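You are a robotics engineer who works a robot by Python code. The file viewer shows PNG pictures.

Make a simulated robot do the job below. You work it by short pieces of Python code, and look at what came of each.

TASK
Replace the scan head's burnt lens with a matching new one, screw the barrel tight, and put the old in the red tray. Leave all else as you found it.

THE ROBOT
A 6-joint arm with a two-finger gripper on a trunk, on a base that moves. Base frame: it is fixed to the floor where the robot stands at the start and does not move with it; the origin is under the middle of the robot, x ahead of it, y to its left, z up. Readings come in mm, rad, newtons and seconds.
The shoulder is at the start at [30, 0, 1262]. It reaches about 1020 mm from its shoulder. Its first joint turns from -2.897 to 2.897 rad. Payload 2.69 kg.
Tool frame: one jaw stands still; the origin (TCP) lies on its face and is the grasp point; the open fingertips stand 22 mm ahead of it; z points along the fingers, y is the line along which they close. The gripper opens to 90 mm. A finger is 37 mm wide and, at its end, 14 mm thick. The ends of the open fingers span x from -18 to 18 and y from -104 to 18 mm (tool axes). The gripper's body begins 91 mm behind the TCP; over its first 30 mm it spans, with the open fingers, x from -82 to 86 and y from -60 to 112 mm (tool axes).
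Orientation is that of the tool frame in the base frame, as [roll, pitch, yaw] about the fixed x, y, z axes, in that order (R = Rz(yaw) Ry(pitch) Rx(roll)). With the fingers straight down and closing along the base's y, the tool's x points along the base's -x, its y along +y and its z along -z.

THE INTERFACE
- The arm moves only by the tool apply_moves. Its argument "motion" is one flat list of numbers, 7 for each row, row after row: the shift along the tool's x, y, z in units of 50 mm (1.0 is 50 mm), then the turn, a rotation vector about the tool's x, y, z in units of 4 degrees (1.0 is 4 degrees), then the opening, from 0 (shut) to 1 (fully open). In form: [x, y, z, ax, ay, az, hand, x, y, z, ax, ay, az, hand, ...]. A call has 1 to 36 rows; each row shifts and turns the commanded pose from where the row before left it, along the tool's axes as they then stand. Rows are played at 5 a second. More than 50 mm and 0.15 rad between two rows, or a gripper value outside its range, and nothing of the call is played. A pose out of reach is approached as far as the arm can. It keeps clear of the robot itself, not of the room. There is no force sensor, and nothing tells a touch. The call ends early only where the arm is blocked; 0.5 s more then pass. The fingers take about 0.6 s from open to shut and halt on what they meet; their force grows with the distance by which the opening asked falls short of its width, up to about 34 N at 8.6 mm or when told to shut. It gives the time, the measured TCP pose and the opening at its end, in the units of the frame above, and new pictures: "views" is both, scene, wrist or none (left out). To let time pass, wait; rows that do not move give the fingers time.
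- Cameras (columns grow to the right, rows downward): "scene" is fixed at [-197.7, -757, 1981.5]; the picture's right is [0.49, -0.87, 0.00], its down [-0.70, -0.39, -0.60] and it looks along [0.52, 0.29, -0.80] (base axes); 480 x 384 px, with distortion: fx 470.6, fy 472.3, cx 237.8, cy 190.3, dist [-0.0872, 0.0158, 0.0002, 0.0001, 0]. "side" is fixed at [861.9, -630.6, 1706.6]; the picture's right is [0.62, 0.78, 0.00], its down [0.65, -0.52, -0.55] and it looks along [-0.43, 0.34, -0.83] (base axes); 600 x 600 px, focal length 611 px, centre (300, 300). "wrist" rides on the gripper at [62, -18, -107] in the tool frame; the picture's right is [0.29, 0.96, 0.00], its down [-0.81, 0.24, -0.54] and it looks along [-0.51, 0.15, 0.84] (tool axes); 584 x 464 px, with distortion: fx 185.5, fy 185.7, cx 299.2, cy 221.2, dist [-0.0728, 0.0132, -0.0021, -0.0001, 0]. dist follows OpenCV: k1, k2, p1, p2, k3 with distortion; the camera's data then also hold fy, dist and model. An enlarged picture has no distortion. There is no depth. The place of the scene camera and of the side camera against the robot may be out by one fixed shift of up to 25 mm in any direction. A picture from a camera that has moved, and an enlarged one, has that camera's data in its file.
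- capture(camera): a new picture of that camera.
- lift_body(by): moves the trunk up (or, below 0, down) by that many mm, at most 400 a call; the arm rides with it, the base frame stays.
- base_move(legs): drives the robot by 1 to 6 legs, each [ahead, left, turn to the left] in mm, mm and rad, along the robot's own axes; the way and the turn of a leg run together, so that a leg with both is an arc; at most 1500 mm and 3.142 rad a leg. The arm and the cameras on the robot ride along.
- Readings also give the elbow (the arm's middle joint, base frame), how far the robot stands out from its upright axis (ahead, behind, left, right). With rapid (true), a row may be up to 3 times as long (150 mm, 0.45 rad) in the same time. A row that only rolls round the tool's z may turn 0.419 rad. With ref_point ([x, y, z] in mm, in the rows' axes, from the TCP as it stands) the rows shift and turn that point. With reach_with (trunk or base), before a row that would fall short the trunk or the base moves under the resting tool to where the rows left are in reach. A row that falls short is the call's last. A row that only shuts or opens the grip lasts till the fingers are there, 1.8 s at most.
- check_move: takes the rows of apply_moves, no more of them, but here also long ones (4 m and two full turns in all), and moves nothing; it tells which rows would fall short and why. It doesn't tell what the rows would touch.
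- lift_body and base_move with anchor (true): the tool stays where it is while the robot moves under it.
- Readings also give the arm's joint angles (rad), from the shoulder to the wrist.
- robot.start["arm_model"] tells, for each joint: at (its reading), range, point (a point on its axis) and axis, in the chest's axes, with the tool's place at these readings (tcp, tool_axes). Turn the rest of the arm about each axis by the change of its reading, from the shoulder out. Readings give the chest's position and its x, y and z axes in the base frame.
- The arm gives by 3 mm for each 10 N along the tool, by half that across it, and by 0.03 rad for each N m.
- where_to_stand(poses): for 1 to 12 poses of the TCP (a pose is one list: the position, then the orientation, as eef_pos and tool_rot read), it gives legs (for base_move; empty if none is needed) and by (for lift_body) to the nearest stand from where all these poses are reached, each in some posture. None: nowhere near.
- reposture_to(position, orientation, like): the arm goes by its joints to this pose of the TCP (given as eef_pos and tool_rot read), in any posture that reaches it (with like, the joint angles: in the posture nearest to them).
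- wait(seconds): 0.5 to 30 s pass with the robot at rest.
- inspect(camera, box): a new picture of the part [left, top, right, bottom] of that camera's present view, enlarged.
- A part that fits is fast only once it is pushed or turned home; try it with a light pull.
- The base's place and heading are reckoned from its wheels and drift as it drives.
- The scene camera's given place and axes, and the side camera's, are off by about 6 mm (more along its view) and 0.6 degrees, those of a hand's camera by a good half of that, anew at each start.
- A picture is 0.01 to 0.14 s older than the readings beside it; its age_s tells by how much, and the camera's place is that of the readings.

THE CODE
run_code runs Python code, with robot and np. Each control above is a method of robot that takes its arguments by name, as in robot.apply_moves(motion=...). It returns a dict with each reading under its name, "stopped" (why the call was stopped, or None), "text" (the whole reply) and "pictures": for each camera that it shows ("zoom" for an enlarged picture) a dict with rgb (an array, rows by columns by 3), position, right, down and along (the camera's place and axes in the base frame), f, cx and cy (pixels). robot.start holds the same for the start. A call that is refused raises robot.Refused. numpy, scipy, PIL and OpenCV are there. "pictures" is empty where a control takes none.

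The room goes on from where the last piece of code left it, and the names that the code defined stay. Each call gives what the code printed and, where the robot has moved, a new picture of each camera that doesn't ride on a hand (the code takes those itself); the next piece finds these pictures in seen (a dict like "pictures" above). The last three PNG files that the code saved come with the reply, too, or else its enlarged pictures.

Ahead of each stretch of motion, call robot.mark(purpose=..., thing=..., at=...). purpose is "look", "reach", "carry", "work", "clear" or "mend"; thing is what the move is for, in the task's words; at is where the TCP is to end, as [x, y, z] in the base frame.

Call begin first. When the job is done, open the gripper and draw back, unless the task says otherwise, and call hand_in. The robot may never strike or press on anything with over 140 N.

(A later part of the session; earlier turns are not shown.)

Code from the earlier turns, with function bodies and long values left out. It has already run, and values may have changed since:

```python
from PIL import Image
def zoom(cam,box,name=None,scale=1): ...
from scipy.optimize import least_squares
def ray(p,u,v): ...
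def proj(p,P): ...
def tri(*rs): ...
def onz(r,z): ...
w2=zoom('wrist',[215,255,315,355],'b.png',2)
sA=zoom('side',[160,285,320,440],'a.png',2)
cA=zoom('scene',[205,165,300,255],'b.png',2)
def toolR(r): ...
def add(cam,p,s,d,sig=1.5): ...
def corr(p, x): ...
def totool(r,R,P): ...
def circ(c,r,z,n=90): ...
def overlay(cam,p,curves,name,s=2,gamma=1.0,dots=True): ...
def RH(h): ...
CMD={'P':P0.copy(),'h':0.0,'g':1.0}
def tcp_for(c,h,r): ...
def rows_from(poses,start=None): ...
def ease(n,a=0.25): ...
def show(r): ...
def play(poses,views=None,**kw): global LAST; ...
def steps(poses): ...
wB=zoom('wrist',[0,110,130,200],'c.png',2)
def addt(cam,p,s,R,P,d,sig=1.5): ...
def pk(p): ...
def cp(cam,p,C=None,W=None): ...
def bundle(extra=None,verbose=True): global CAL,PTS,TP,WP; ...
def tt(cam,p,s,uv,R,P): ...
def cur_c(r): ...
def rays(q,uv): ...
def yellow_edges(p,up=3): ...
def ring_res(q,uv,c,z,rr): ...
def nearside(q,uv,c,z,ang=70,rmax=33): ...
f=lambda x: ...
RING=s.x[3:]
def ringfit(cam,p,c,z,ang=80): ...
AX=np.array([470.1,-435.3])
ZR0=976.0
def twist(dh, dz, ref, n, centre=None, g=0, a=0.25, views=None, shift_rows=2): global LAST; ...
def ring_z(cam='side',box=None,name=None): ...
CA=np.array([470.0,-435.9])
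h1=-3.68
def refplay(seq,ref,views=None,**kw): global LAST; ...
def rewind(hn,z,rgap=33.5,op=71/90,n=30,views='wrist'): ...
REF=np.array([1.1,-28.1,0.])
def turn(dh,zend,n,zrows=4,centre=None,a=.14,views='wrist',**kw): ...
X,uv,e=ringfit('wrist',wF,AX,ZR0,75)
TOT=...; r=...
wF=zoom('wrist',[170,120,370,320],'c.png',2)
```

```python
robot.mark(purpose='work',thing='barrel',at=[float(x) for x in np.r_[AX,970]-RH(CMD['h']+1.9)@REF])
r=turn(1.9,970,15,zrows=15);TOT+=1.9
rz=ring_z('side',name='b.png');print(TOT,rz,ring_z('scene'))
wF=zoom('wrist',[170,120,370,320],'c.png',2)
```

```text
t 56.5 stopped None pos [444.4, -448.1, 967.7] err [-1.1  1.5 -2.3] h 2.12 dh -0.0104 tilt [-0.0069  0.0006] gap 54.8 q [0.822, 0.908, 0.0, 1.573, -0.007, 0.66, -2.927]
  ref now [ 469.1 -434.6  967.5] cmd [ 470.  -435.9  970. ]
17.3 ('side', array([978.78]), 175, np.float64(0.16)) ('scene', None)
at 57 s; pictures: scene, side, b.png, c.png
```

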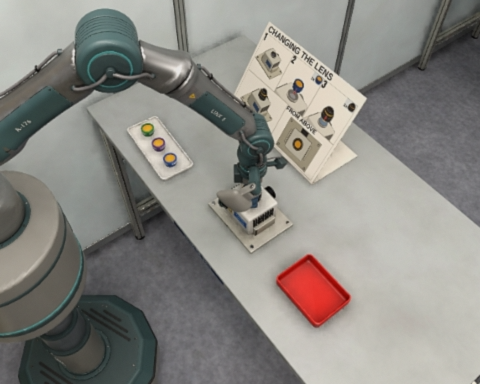

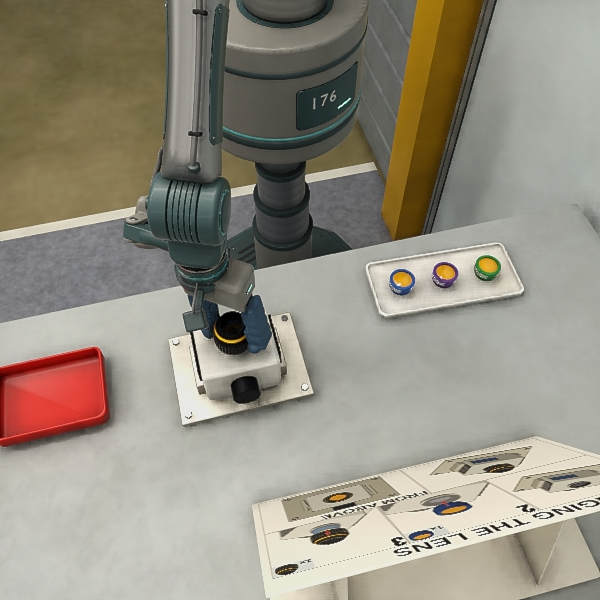

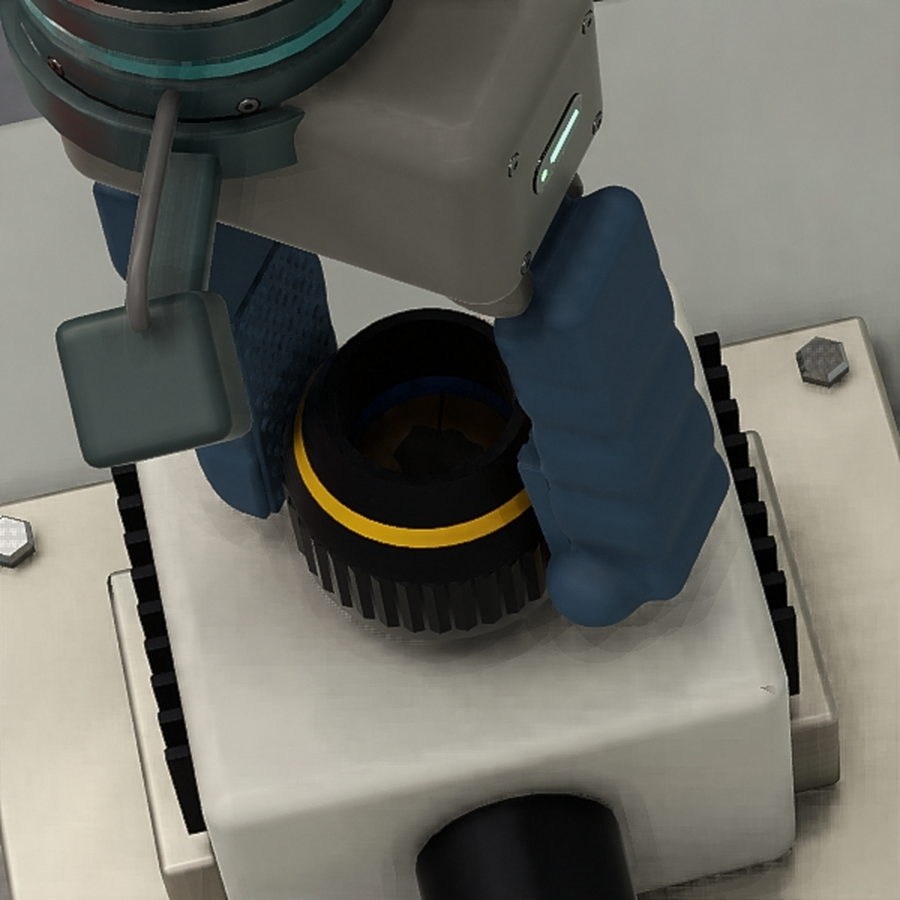

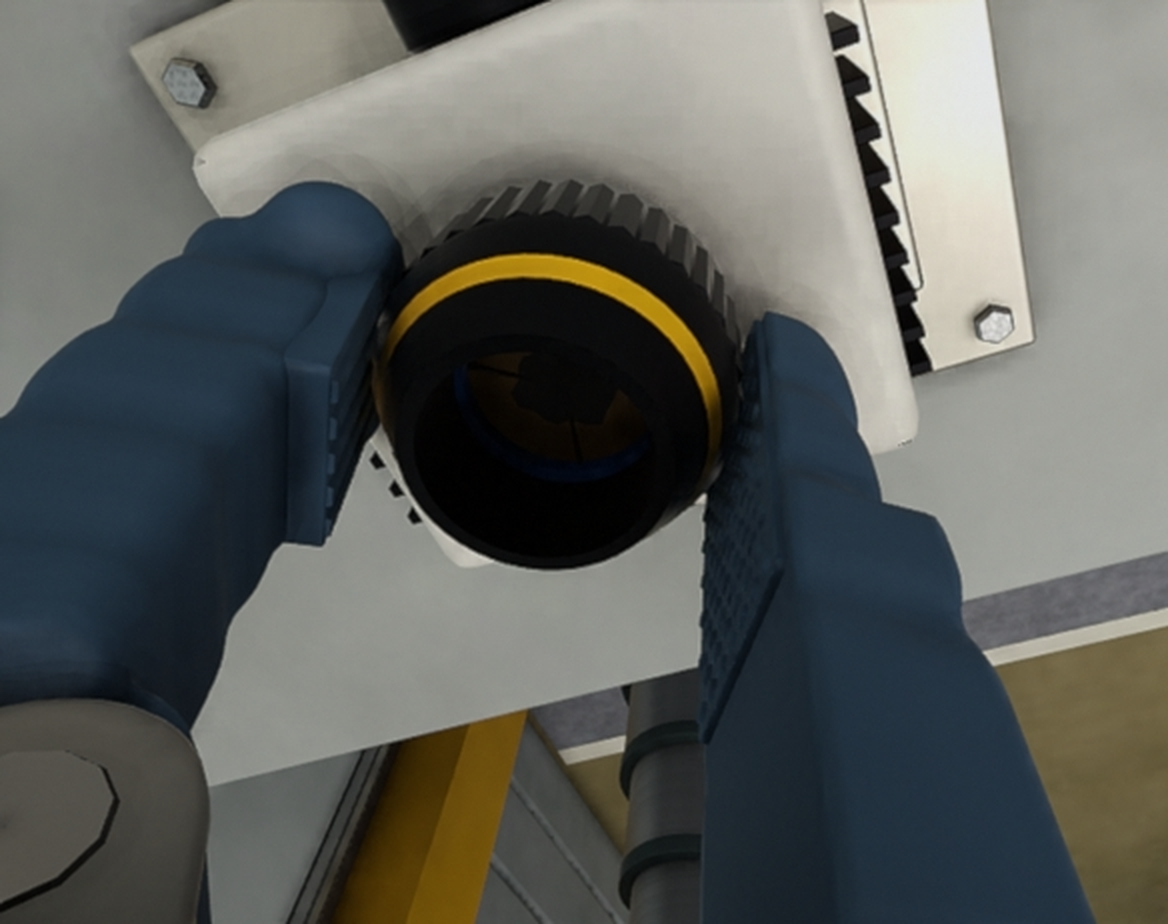

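```python
robot.mark(purpose='reach',thing='barrel',at=[float(x) for x in tcp_for([*CA,963],h1,28)])
r=rewind(h1,963)
print(ring_z('side'),ring_z('scene'))
wF=zoom('wrist',[170,120,370,320],'a.png',2)
X,uv,e=ringfit('wrist',wF,AX,ZR0,75);print(X,e,toolR(r).T@(X-r['eef_pos']))
if r['stopped'] is None and 54<r['finger_gap']<57:
    robot.mark(purpose='work',thing='barrel',at=[float(x) for x in np.r_[AX,968]-RH(CMD['h']+2.0)@REF])
    r=turn(2.0,968.7,16,zrows=6);TOT+=2
    print(TOT,ring_z('side',name='b.png'),ring_z('scene'))
    wF=zoom('wrist',[170,120,370,320],'c.png',2)
```

```text
t 64.3 stopped None pos [455.4, -458.9, 966.2] err [-0.2  1.   3.2] h -3.68 dh -0.0046 tilt [-0.0029  0.001 ] gap 55.5 q [0.824, 0.941, 0.0, 1.506, -0.003, 0.693, 2.862]
  ref now [ 472.7 -430.2  966.2] cmd [ 472.8 -431.2  963. ]
('side', array([978.81]), 150, np.float64(0.17)) ('scene', array([978.83]), 66, np.float64(0.23))
[ 469.85443833 -435.31875822  979.246276  ] 0.06619082622471972 [  0.15161923 -27.65034243 -13.06317894]
t 67.8 stopped None pos [497.3, -439.9, 966.0] err [-0.5  0.2 -2.7] h -1.68 dh -0.0026 tilt [ 0.0054 -0.0016] gap 55.5 q [0.756, 0.96, 0.0, 1.456, 0.005, 0.716, 0.922]
  ref now [ 469.5 -435.7  965.8] cmd [ 470.  -435.9  968.7]
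19.3 ('side', array([978.98]), 86, np.float64(0.22)) ('scene', array([978.72]), 70, np.float64(0.24))
at 68 s; pictures: scene, side, a.png, b.png, c.png
```

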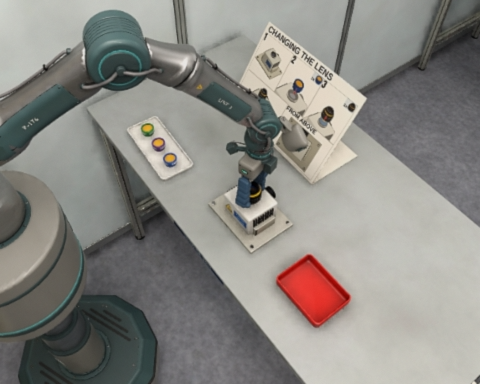

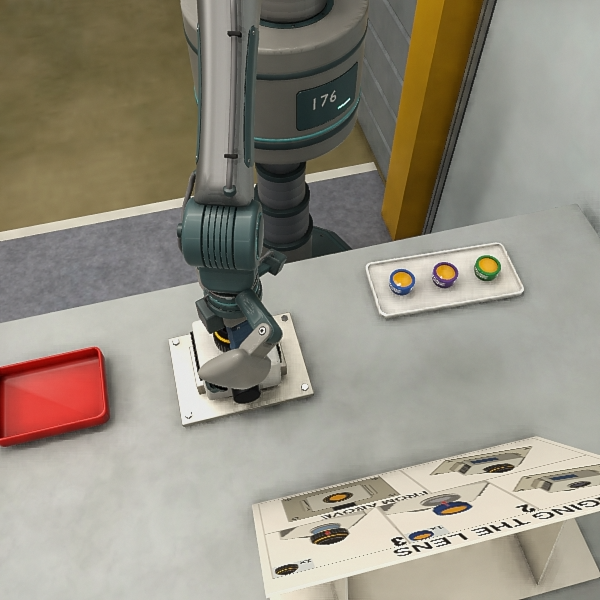

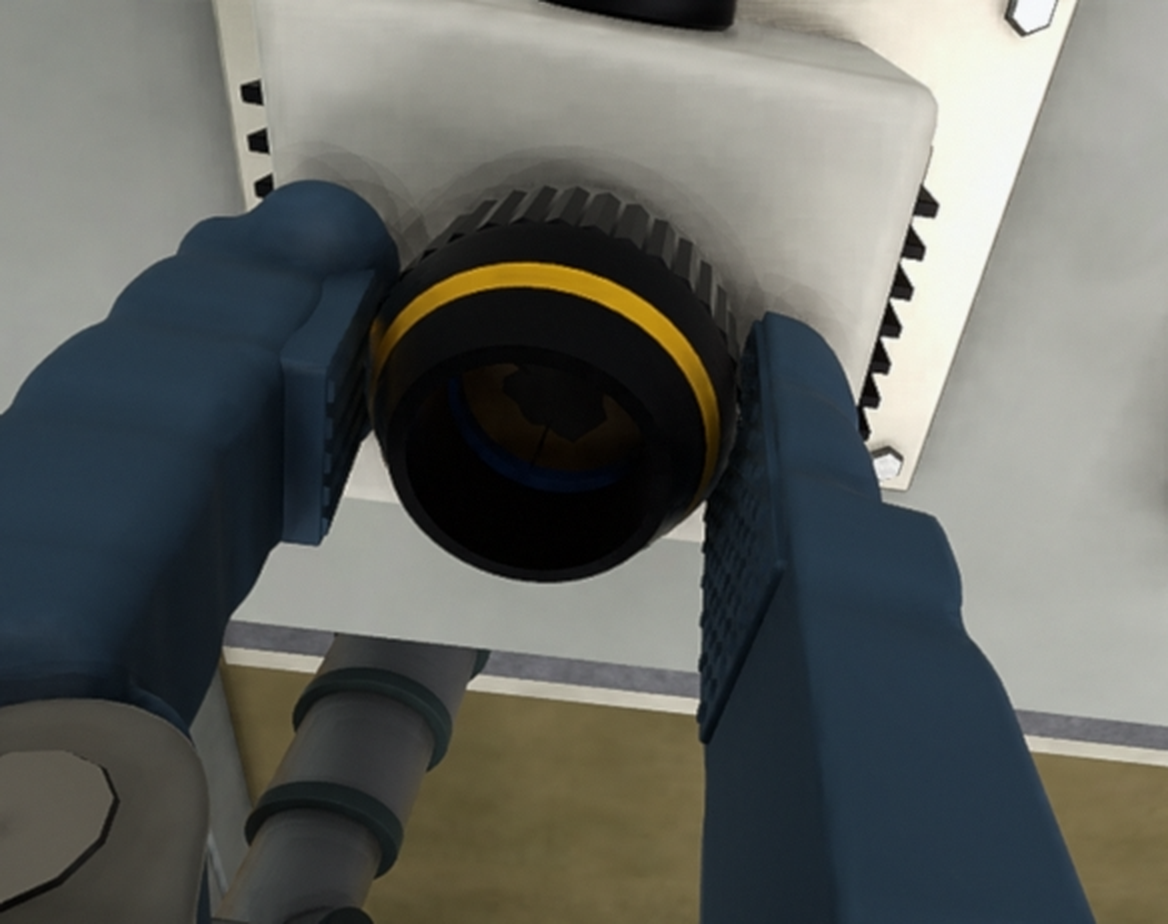

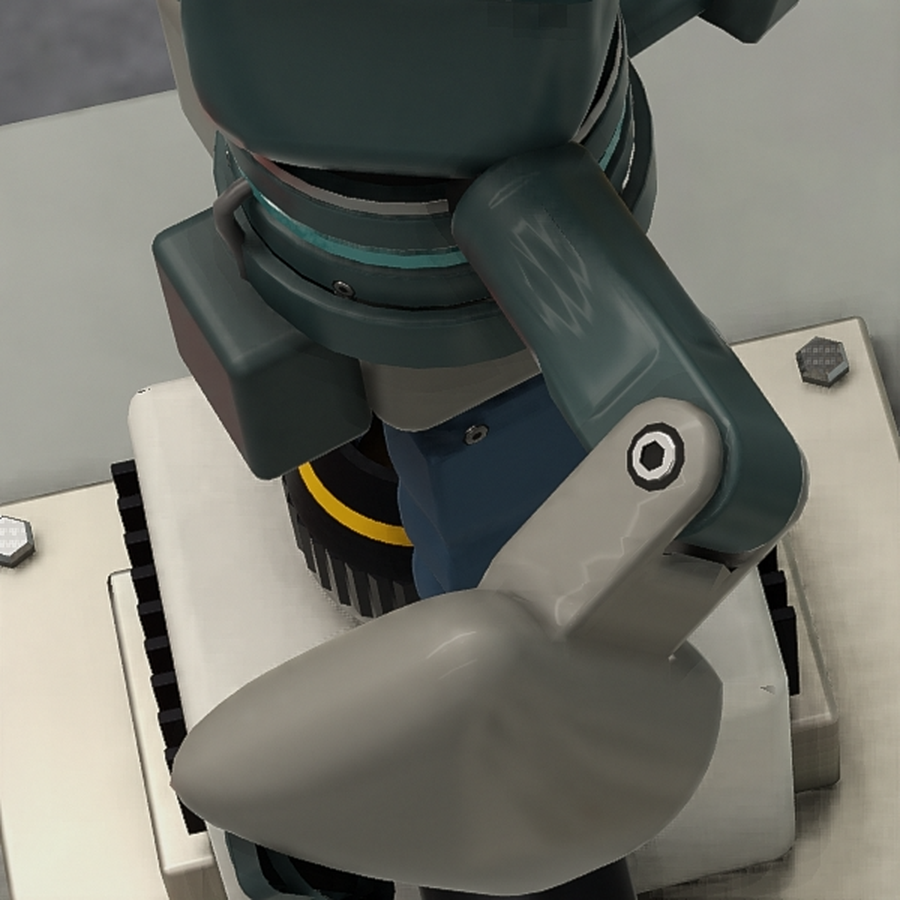

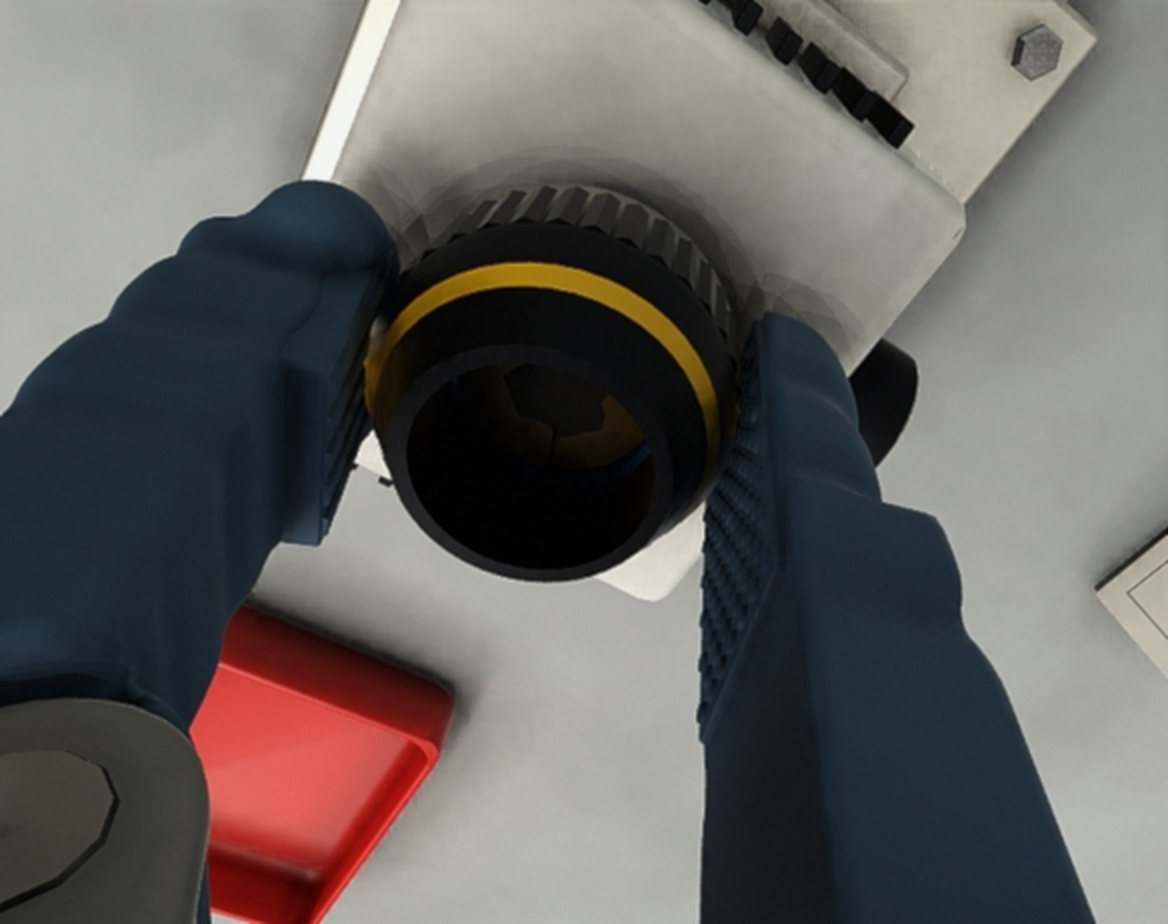

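```python
for k in range(2):
    robot.mark(purpose='work',thing='barrel',at=[float(x) for x in np.r_[AX,970]-RH(CMD['h']+1.9)@REF])
    r=turn(1.9,970+.7*k,15,zrows=8);TOT+=1.9
    rz=ring_z('side',name='b.png');print(TOT,rz,ring_z('scene'),'thread',976.1+TOT/2/np.pi)
    if r['stopped'] or abs(rz[1][0]-(976.1+TOT/2/np.pi))>0.45: break
wF=zoom('wrist',[170,120,370,320],'c.png',2)
```

```text
t 71.1 stopped None pos [464.2, -408.7, 967.9] err [-0.7 -0.5 -2.1] h 0.22 dh -0.0074 tilt [0.0008 0.0059] gap 55.5 q [0.756, 0.881, 0.0, 1.632, 0.005, 0.627, -0.97]
  ref now [ 469.1 -436.4  967.7] cmd [ 470.  -435.9  970. ]
21.2 ('side', array([979.51]), 162, np.float64(0.14)) ('scene', array([979.26]), 92, np.float64(0.2)) thread 979.4740847935482
t 74.5 stopped None pos [443.9, -449.0, 971.1] err [-1.6  0.6  0.4] h 2.12 dh -0.0094 tilt [-0.0036 -0.001 ] gap 55.2 q [0.824, 0.904, 0.0, 1.573, -0.005, 0.663, -2.927]
  ref now [ 468.6 -435.5  971. ] cmd [ 470.  -435.9  970.7]
23.099999999999998 ('side', array([979.71]), 173, np.float64(0.16)) ('scene', None) thread 979.7764791854228
at 75 s; pictures: scene, side, b.png, c.png
```

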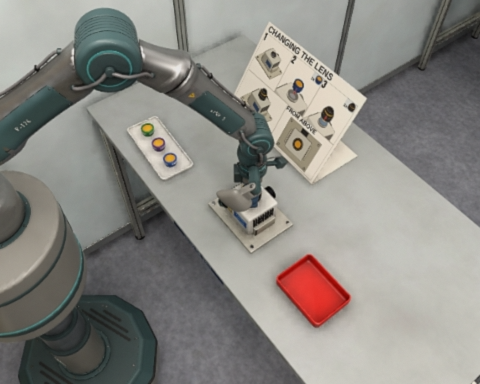

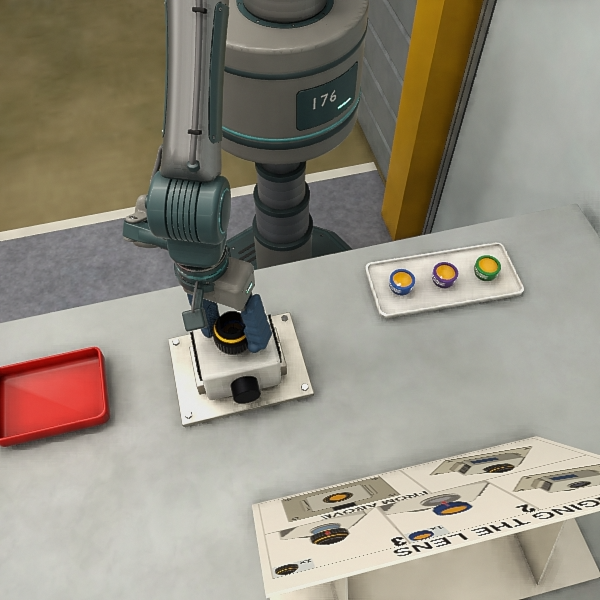

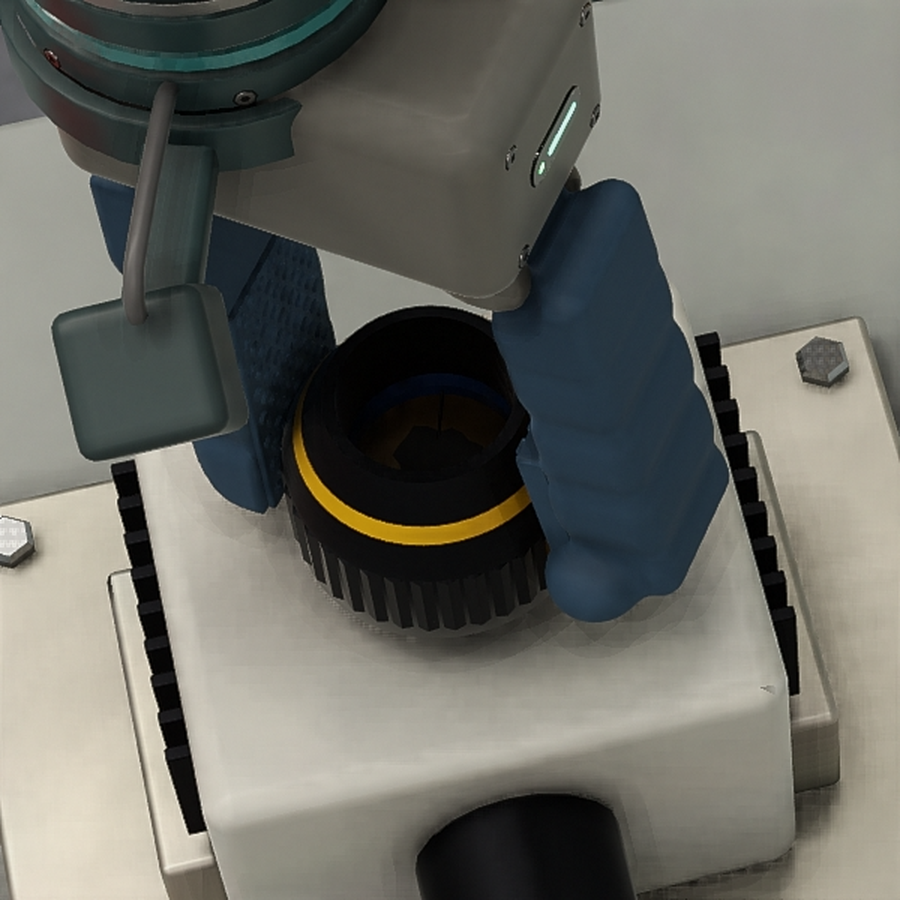

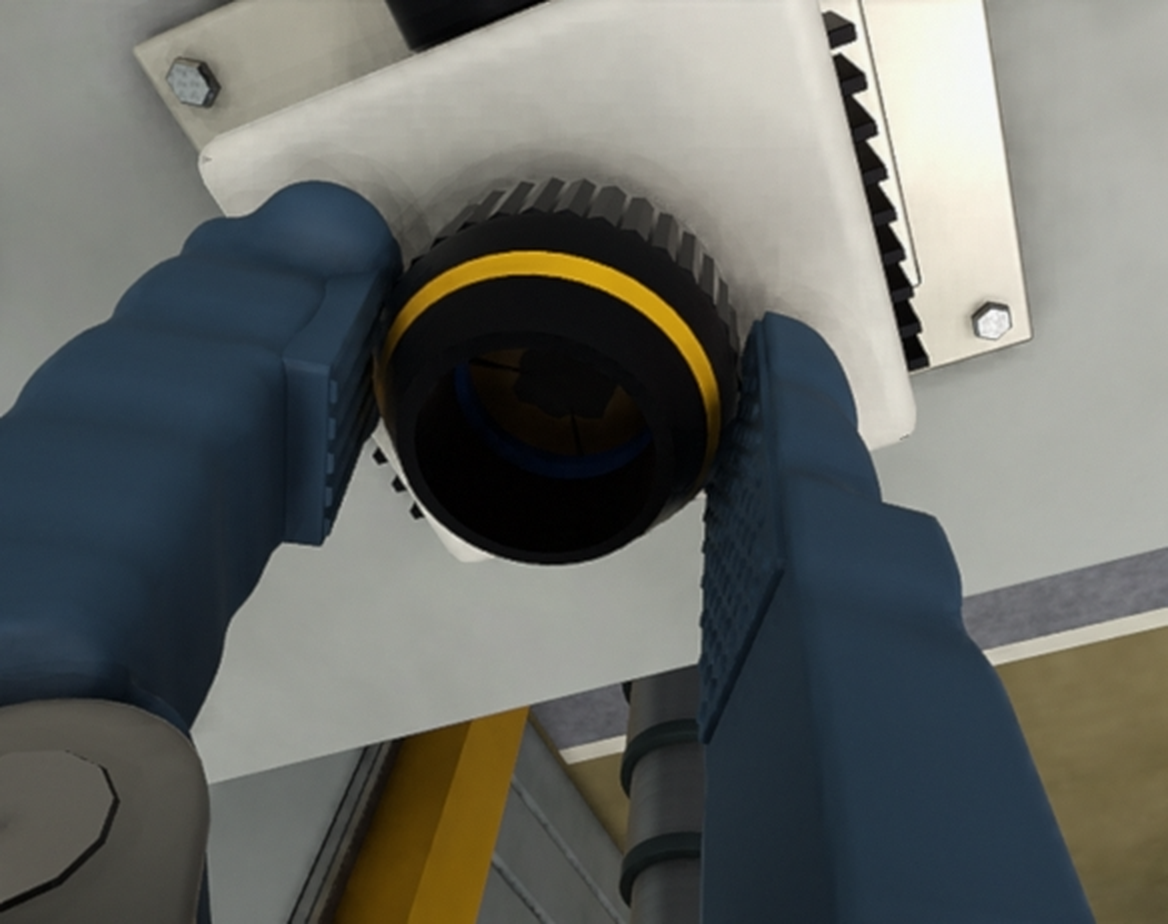

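```python
robot.mark(purpose='work',thing='barrel',at=[float(x) for x in CMD['P']+[0,0,4]])
r=play([(CMD['P']+[0,0,2],CMD['h'],0),(CMD['P']+[0,0,4],CMD['h'],0)])
print(ring_z('side',name='b.png'))
wF=zoom('wrist',[170,120,370,320],'c.png',2)
```

```text
t 75.1 stopped None pos [443.9, -449.0, 971.2] err [-1.6  0.6 -3.5] h 2.12 dh -0.0094 tilt [-0.0055  0.0002] gap 55.2 q [0.822, 0.901, 0.0, 1.574, -0.007, 0.663, -2.927]
('side', array([979.69]), 172, np.float64(0.16))
at 75 s; pictures: scene, side, b.png, c.png
```

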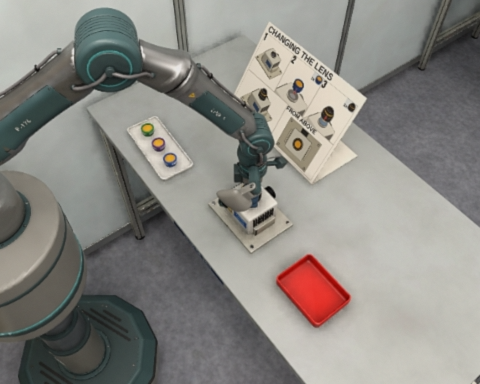

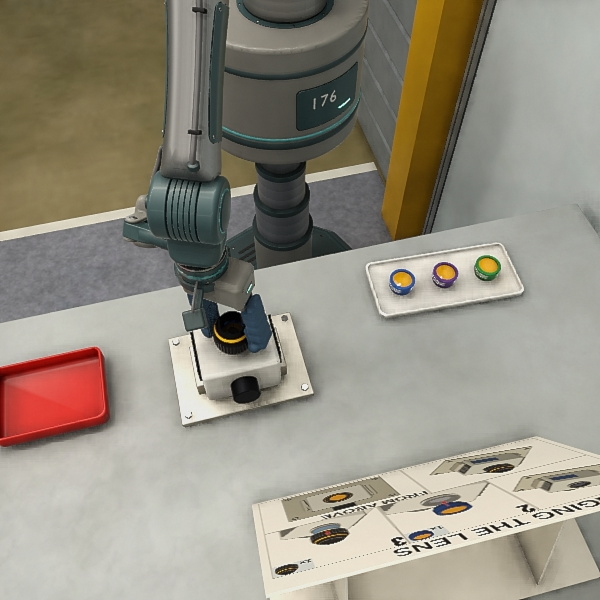

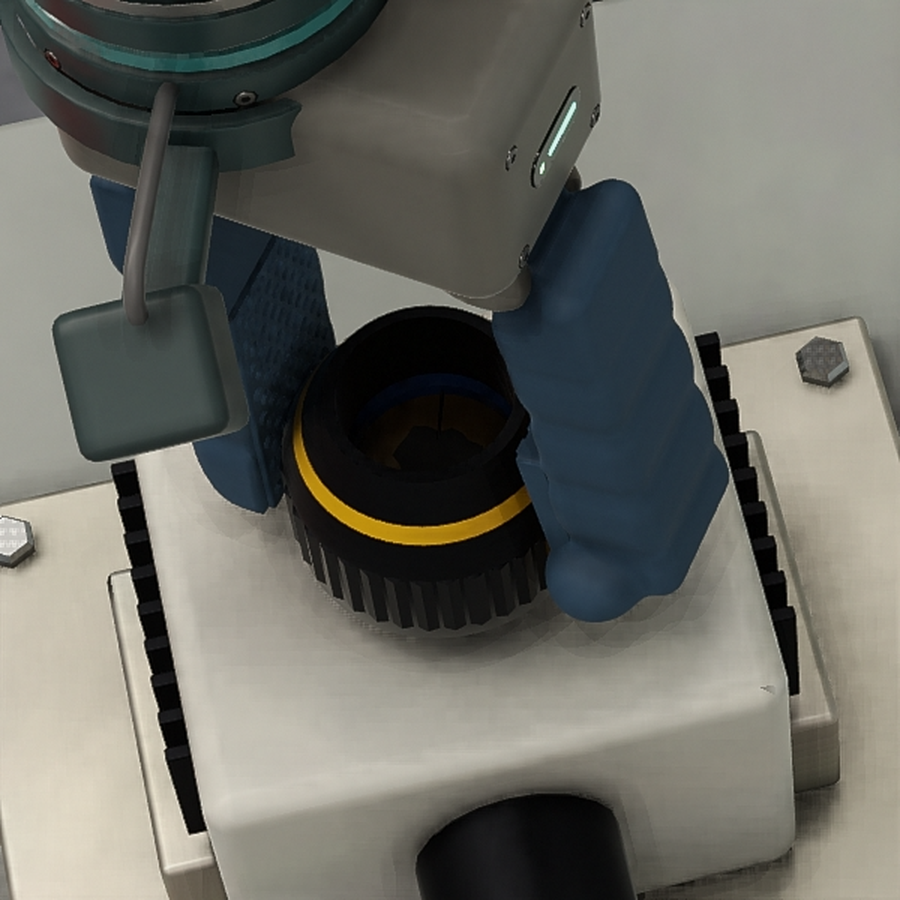

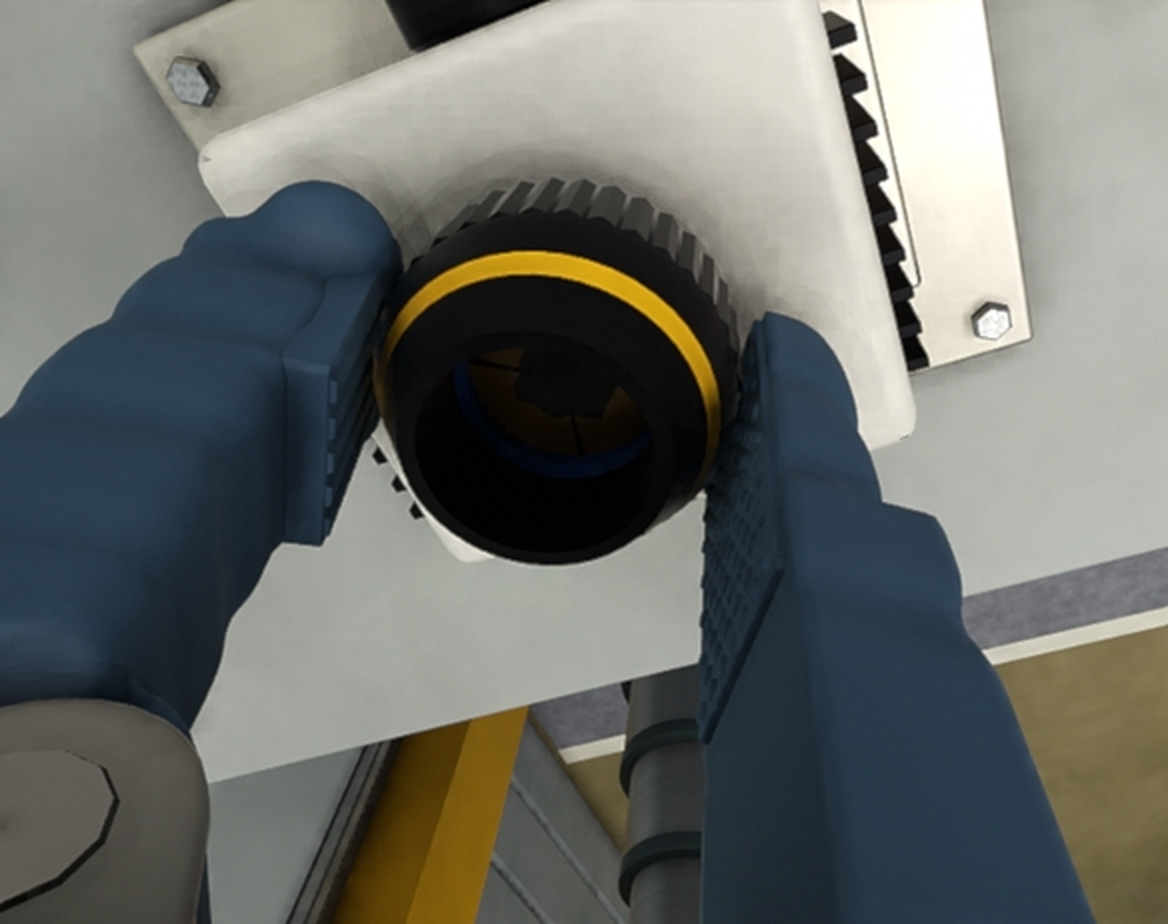

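```python
def rewind(hn,z,rgap=33.5,op=71/90,n=30,views='wrist'):
    ref=np.array([0,-rgap,0.]);h=CMD['h'];c0=CMD['P']+RH(h)@ref;c=np.r_[CA,z]
    cz=c0.copy();cz[2]=LAST['eef_pos'][2]-.5;cm=np.r_[CA,cz[2]]
    seq=[(cz,h,op),((cz+cm)/2,h,op),(cm,h,op)]
    seq+=[(cm+(c-cm)*min(1,(i+1)/10),h+(hn-h)*s,op) for i,s in enumerate(ease(n,.12))]
    ce=c-RH(hn)@np.array([0,rgap-28,0])
    seq+=[((c+ce)/2,hn,op),(ce,hn,64/90),(ce,hn,0)]
    return refplay(seq,ref,views,rapid=True)
robot.mark(purpose='reach',thing='barrel',at=[float(x) for x in tcp_for([*CA,963.5],h1,28)])
r=rewind(h1,963.5)
print(ring_z('side'),ring_z('scene'))
wF=zoom('wrist',[170,120,370,320],'a.png',2)
X,uv,e=ringfit('wrist',wF,AX,ZR0+3,75);print(X,e,toolR(r).T@(X-r['eef_pos']))
if r['stopped'] is None and 54<r['finger_gap']<57:
    robot.mark(purpose='work',thing='barrel',at=[float(x) for x in np.r_[AX,969]-RH(CMD['h']+2.4)@REF])
    r=turn(2.4,969.7,19,zrows=6);TOT+=2.4
    print(TOT,ring_z('side',name='b.png'),ring_z('scene'),'thread',976.1+TOT/2/np.pi)
    wF=zoom('wrist',[170,120,370,320],'c.png',2)
```

```text
t 82.9 stopped None pos [454.2, -459.3, 966.4] err [-1.4  0.6  2.9] h -3.68 dh -0.0046 tilt [-0.0001 -0.0041] gap 55.7 q [0.824, 0.935, 0.0, 1.515, -0.002, 0.684, 2.862]
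  ref now [ 471.5 -430.6  966.3] cmd [ 472.8 -431.2  963.5]
('side', array([979.75]), 155, np.float64(0.17)) ('scene', array([979.69]), 65, np.float64(0.22))
[ 470.15357548 -437.12324204  979.61997038] 0.0718590941790055 [  2.22640561 -27.18257312 -13.31328728]
t 87.3 stopped None pos [497.2, -426.2, 971.4] err [-0.   2.7  1.7] h -1.28 dh 0.0004 tilt [0.0019 0.0027] gap 55.2 q [0.742, 0.941, 0.0, 1.482, 0.007, 0.714, 0.534]
  ref now [ 470.  -433.2  971.3] cmd [ 470.  -435.9  969.7]
25.499999999999996 ('side', array([988.01]), 77, np.float64(0.88)) ('scene', array([989.22]), 40, np.float64(1.25)) thread 980.1584510488434
at 87 s; pictures: scene, side, a.png, b.png, c.png
```

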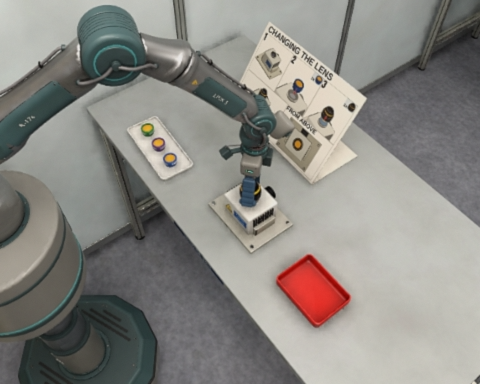

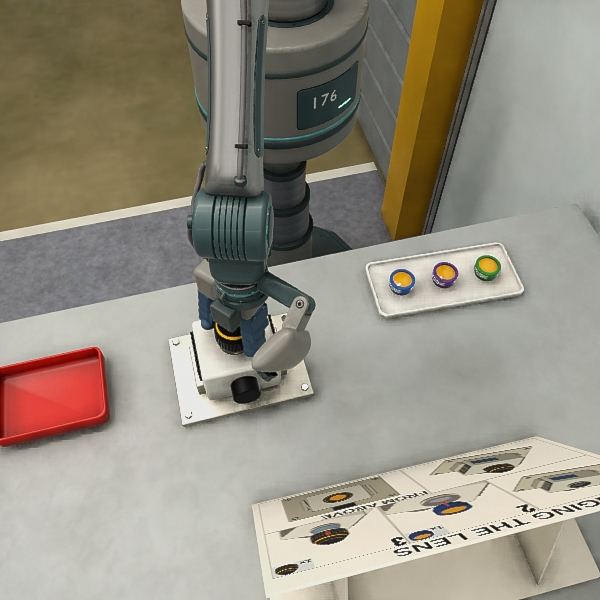

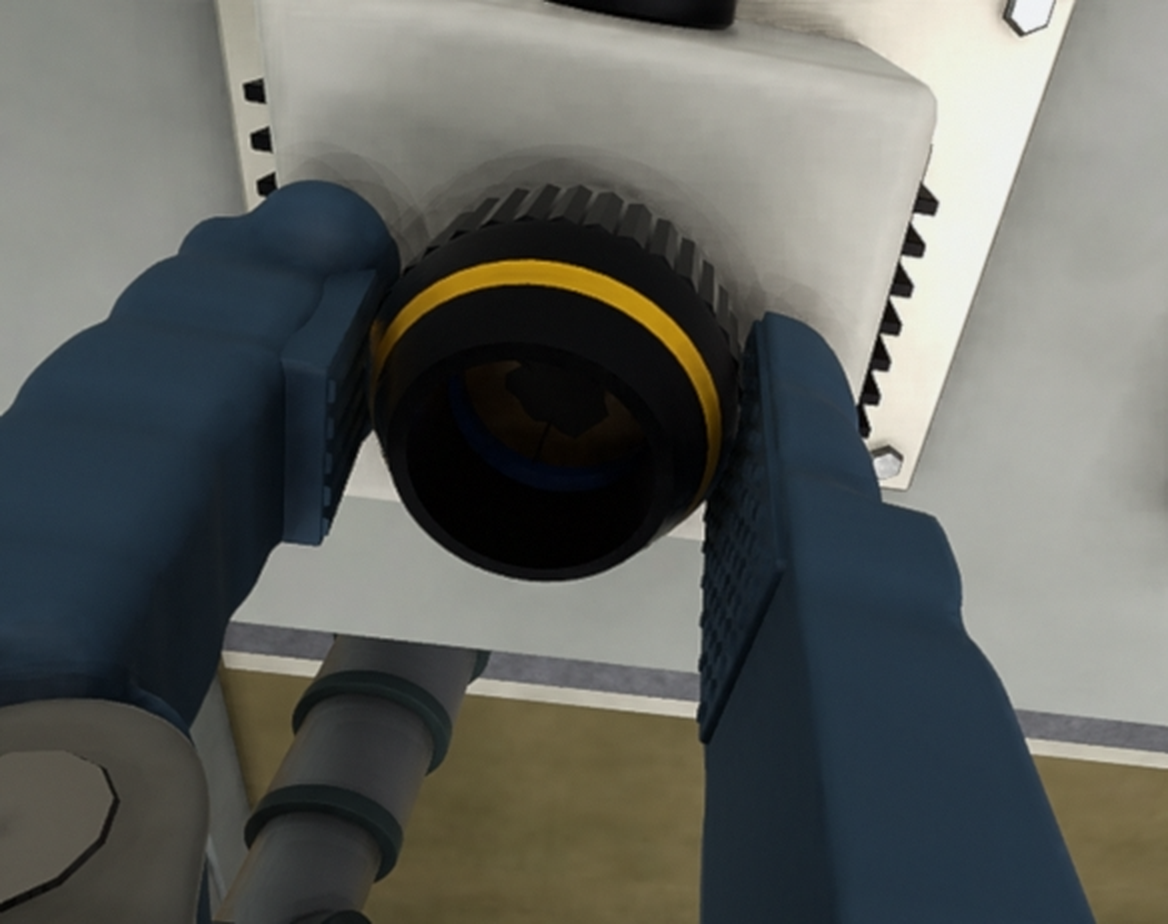

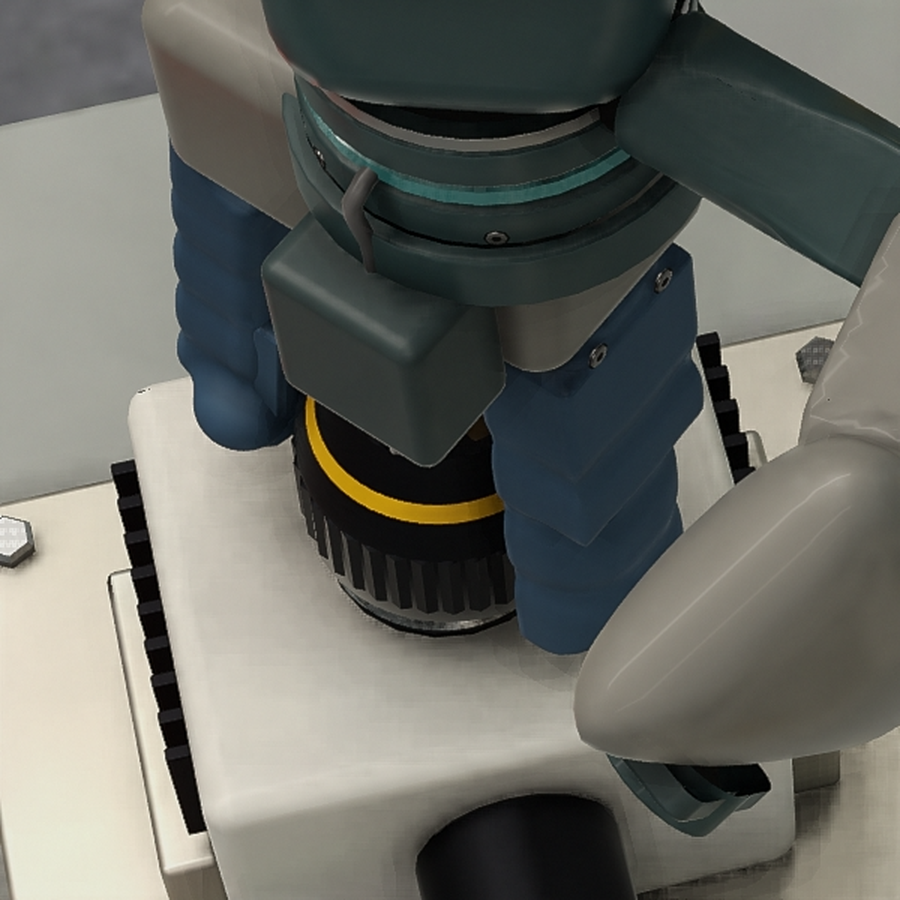

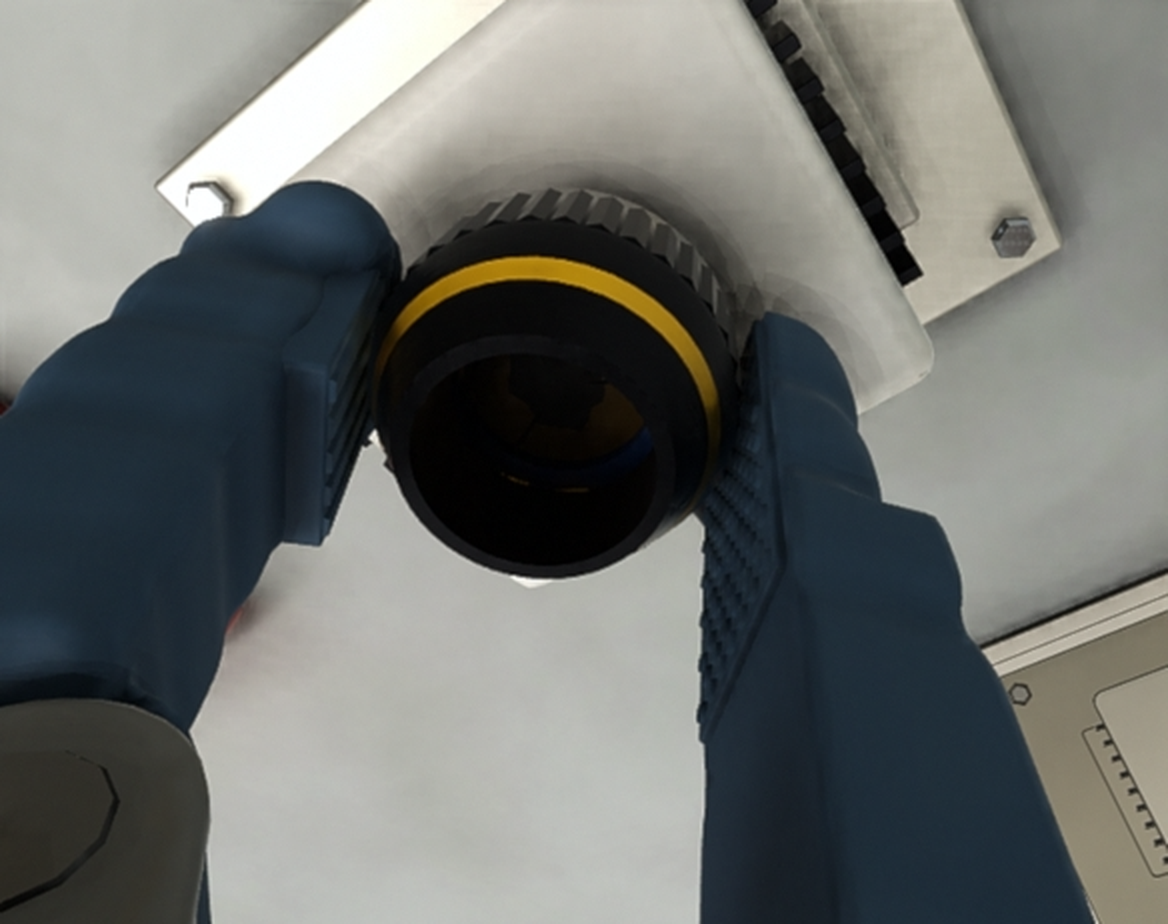

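```python
def ring3d(c0,boxes=None,cams=('side','scene'),wr=True):
    E=[]
    for cam in cams:
        full=robot.start['pictures'][cam];u,v=proj(cp(cam,full),c0)[0];hw=50 if cam=='side' else 35
        p=zoom(cam,[int(u-hw),int(v-hw),int(u+hw),int(v+hw)]);q=cp(cam,p)
        try: E.append((q,nearside(q,yellow_edges(p),np.array(c0[:2]),c0[2]-2,90,36)))
        except Exception as e: print(cam,'none')
    f=lambda x:np.concatenate([ring_res(q,uv,x[:2],x[2],RING) for q,uv in E])
    s=least_squares(f,c0,loss='soft_l1',f_scale=.2);return s.x.round(2),[len(e[1]) for e in E],np.abs(s.fun).mean().round(2)
print(ring3d([470,-434,985]))
X,uv,e=ringfit('wrist',wF,AX,984,75);print(X,e,toolR(r).T@(X-r['eef_pos']))
zoom('scene',[222,168,282,228],'a.png',2);zoom('side',[200,305,270,375],'b.png',1.5)
im=Image.fromarray((255*(wF['rgb']/255.)**.45).astype(np.uint8)).resize((1168,924),Image.LANCZOS);im.save('c.png')
```

```text
(array([ 470.5 , -432.25,  984.84]), [164, 67], np.float64(0.21))
[ 471.56338571 -431.18645942  982.33089637] 0.11068913509621334 [  2.60574334 -25.96051258 -10.99305022]
at 87 s; pictures: a.png, b.png, c.png
```

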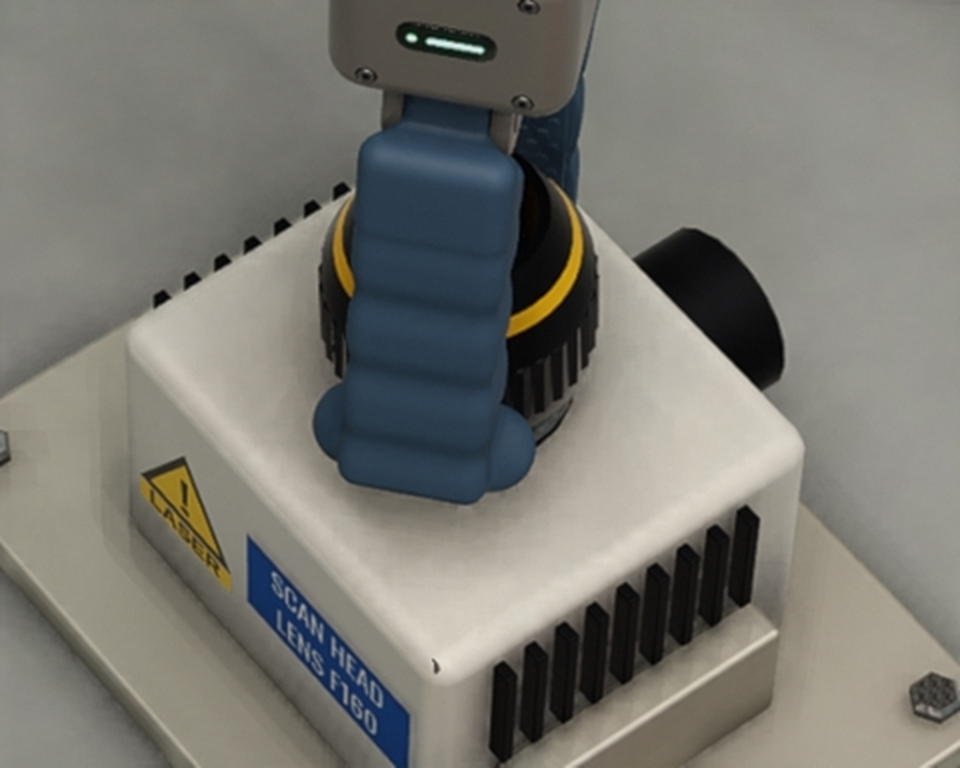

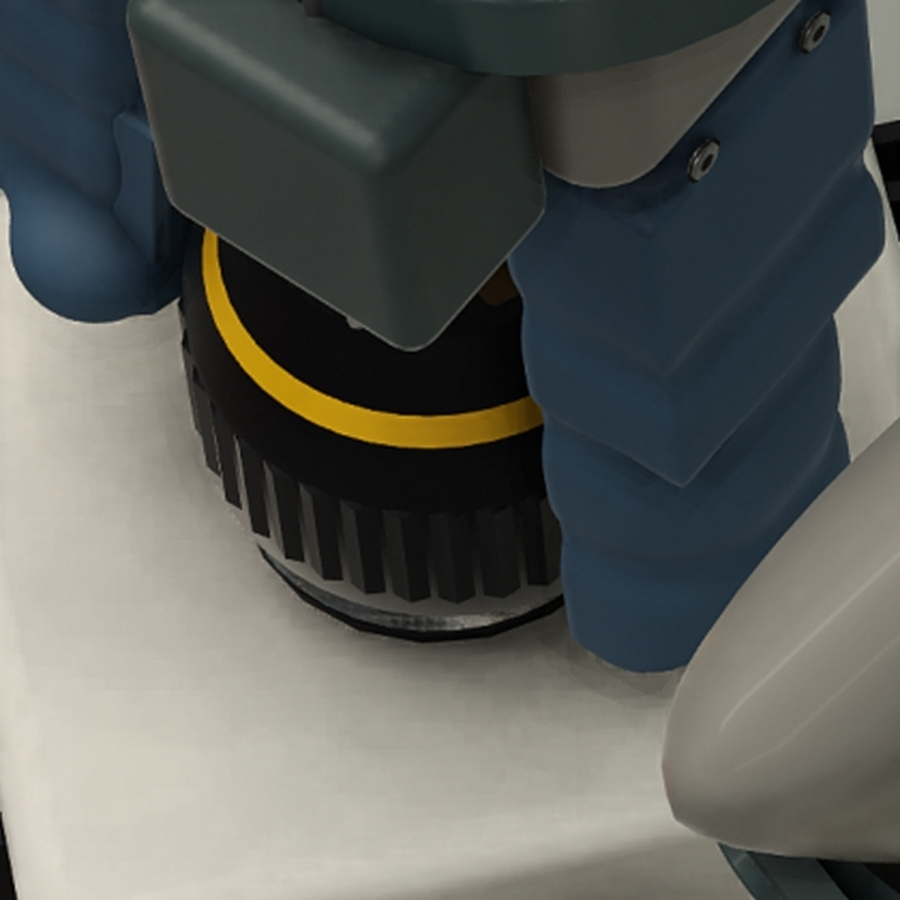

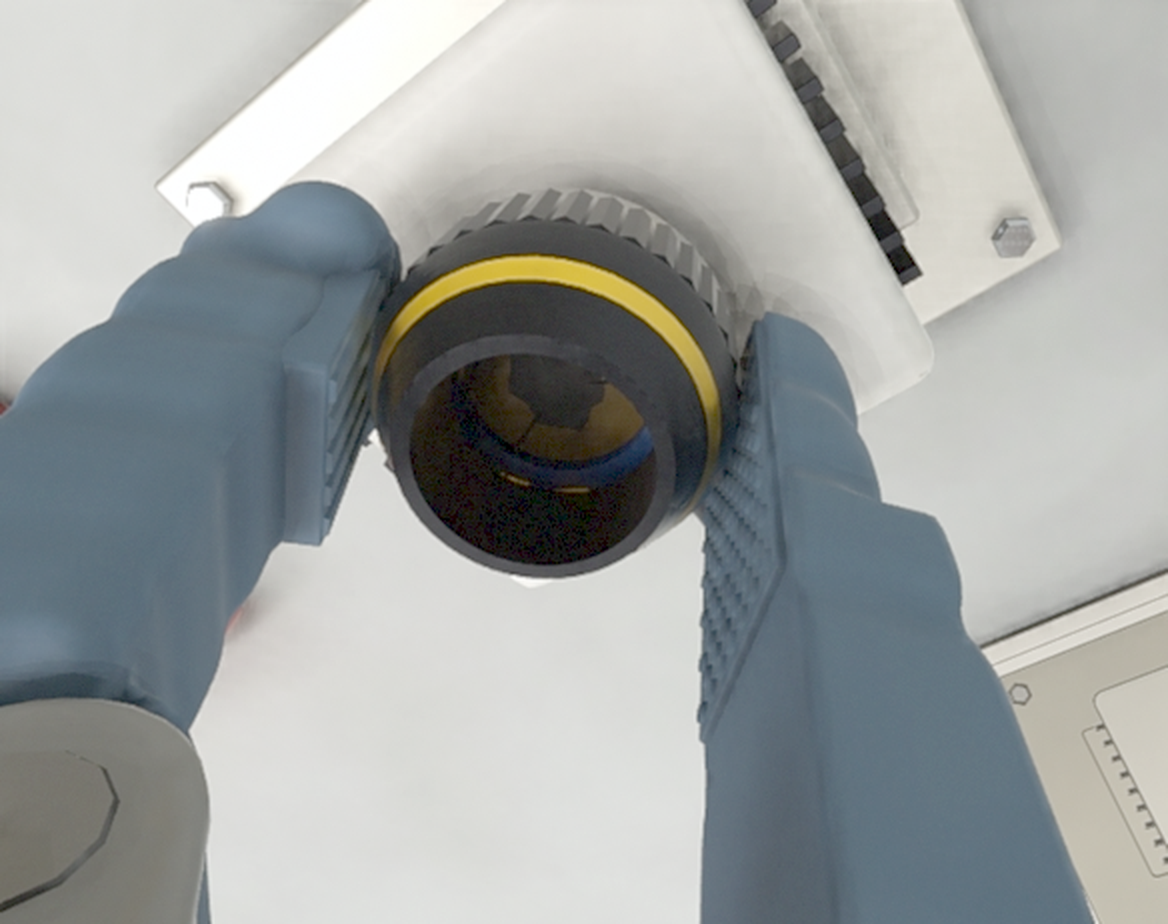

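```python
tc1=zoom('scene',[70,85,130,135],'a.png',2);tc2=zoom('side',[540,180,600,240],'b.png',1.5)
for cam,p,s,top,bot,n in (('side',sA,2,(169,1066),(175,1082),'pF'),('scene',cA,2,(466,743),(467,757),'pN'),('wrist',w2,2,(478,124),(482,108),'pN')):
    o,d=ray(cp(cam,p),bot[0]/s,bot[1]/s);X=PTS[n];t=((X[:2]-o[:2])@d[:2])/(d[:2]@d[:2]);print(cam,(o+t*d).round(1),X.round(1))
L=PTS['blue']
cv=[circ(L,21,L[2]),circ(L,21,L[2]-17),circ(L,18.5,L[2]-25),circ(L,15,L[2])]
overlay('wrist',wB,cv,'c.png',2,.8)
```

```text
side [ 498.1 -555.9  851.1] [ 498.2 -555.8  859.7]
scene [ 363.  -497.1  850.6] [ 362.5 -496.1  858.7]
wrist [ 362.5 -496.1  851.7] [ 362.5 -496.1  858.7]
at 87 s; pictures: a.png, b.png, c.png
```

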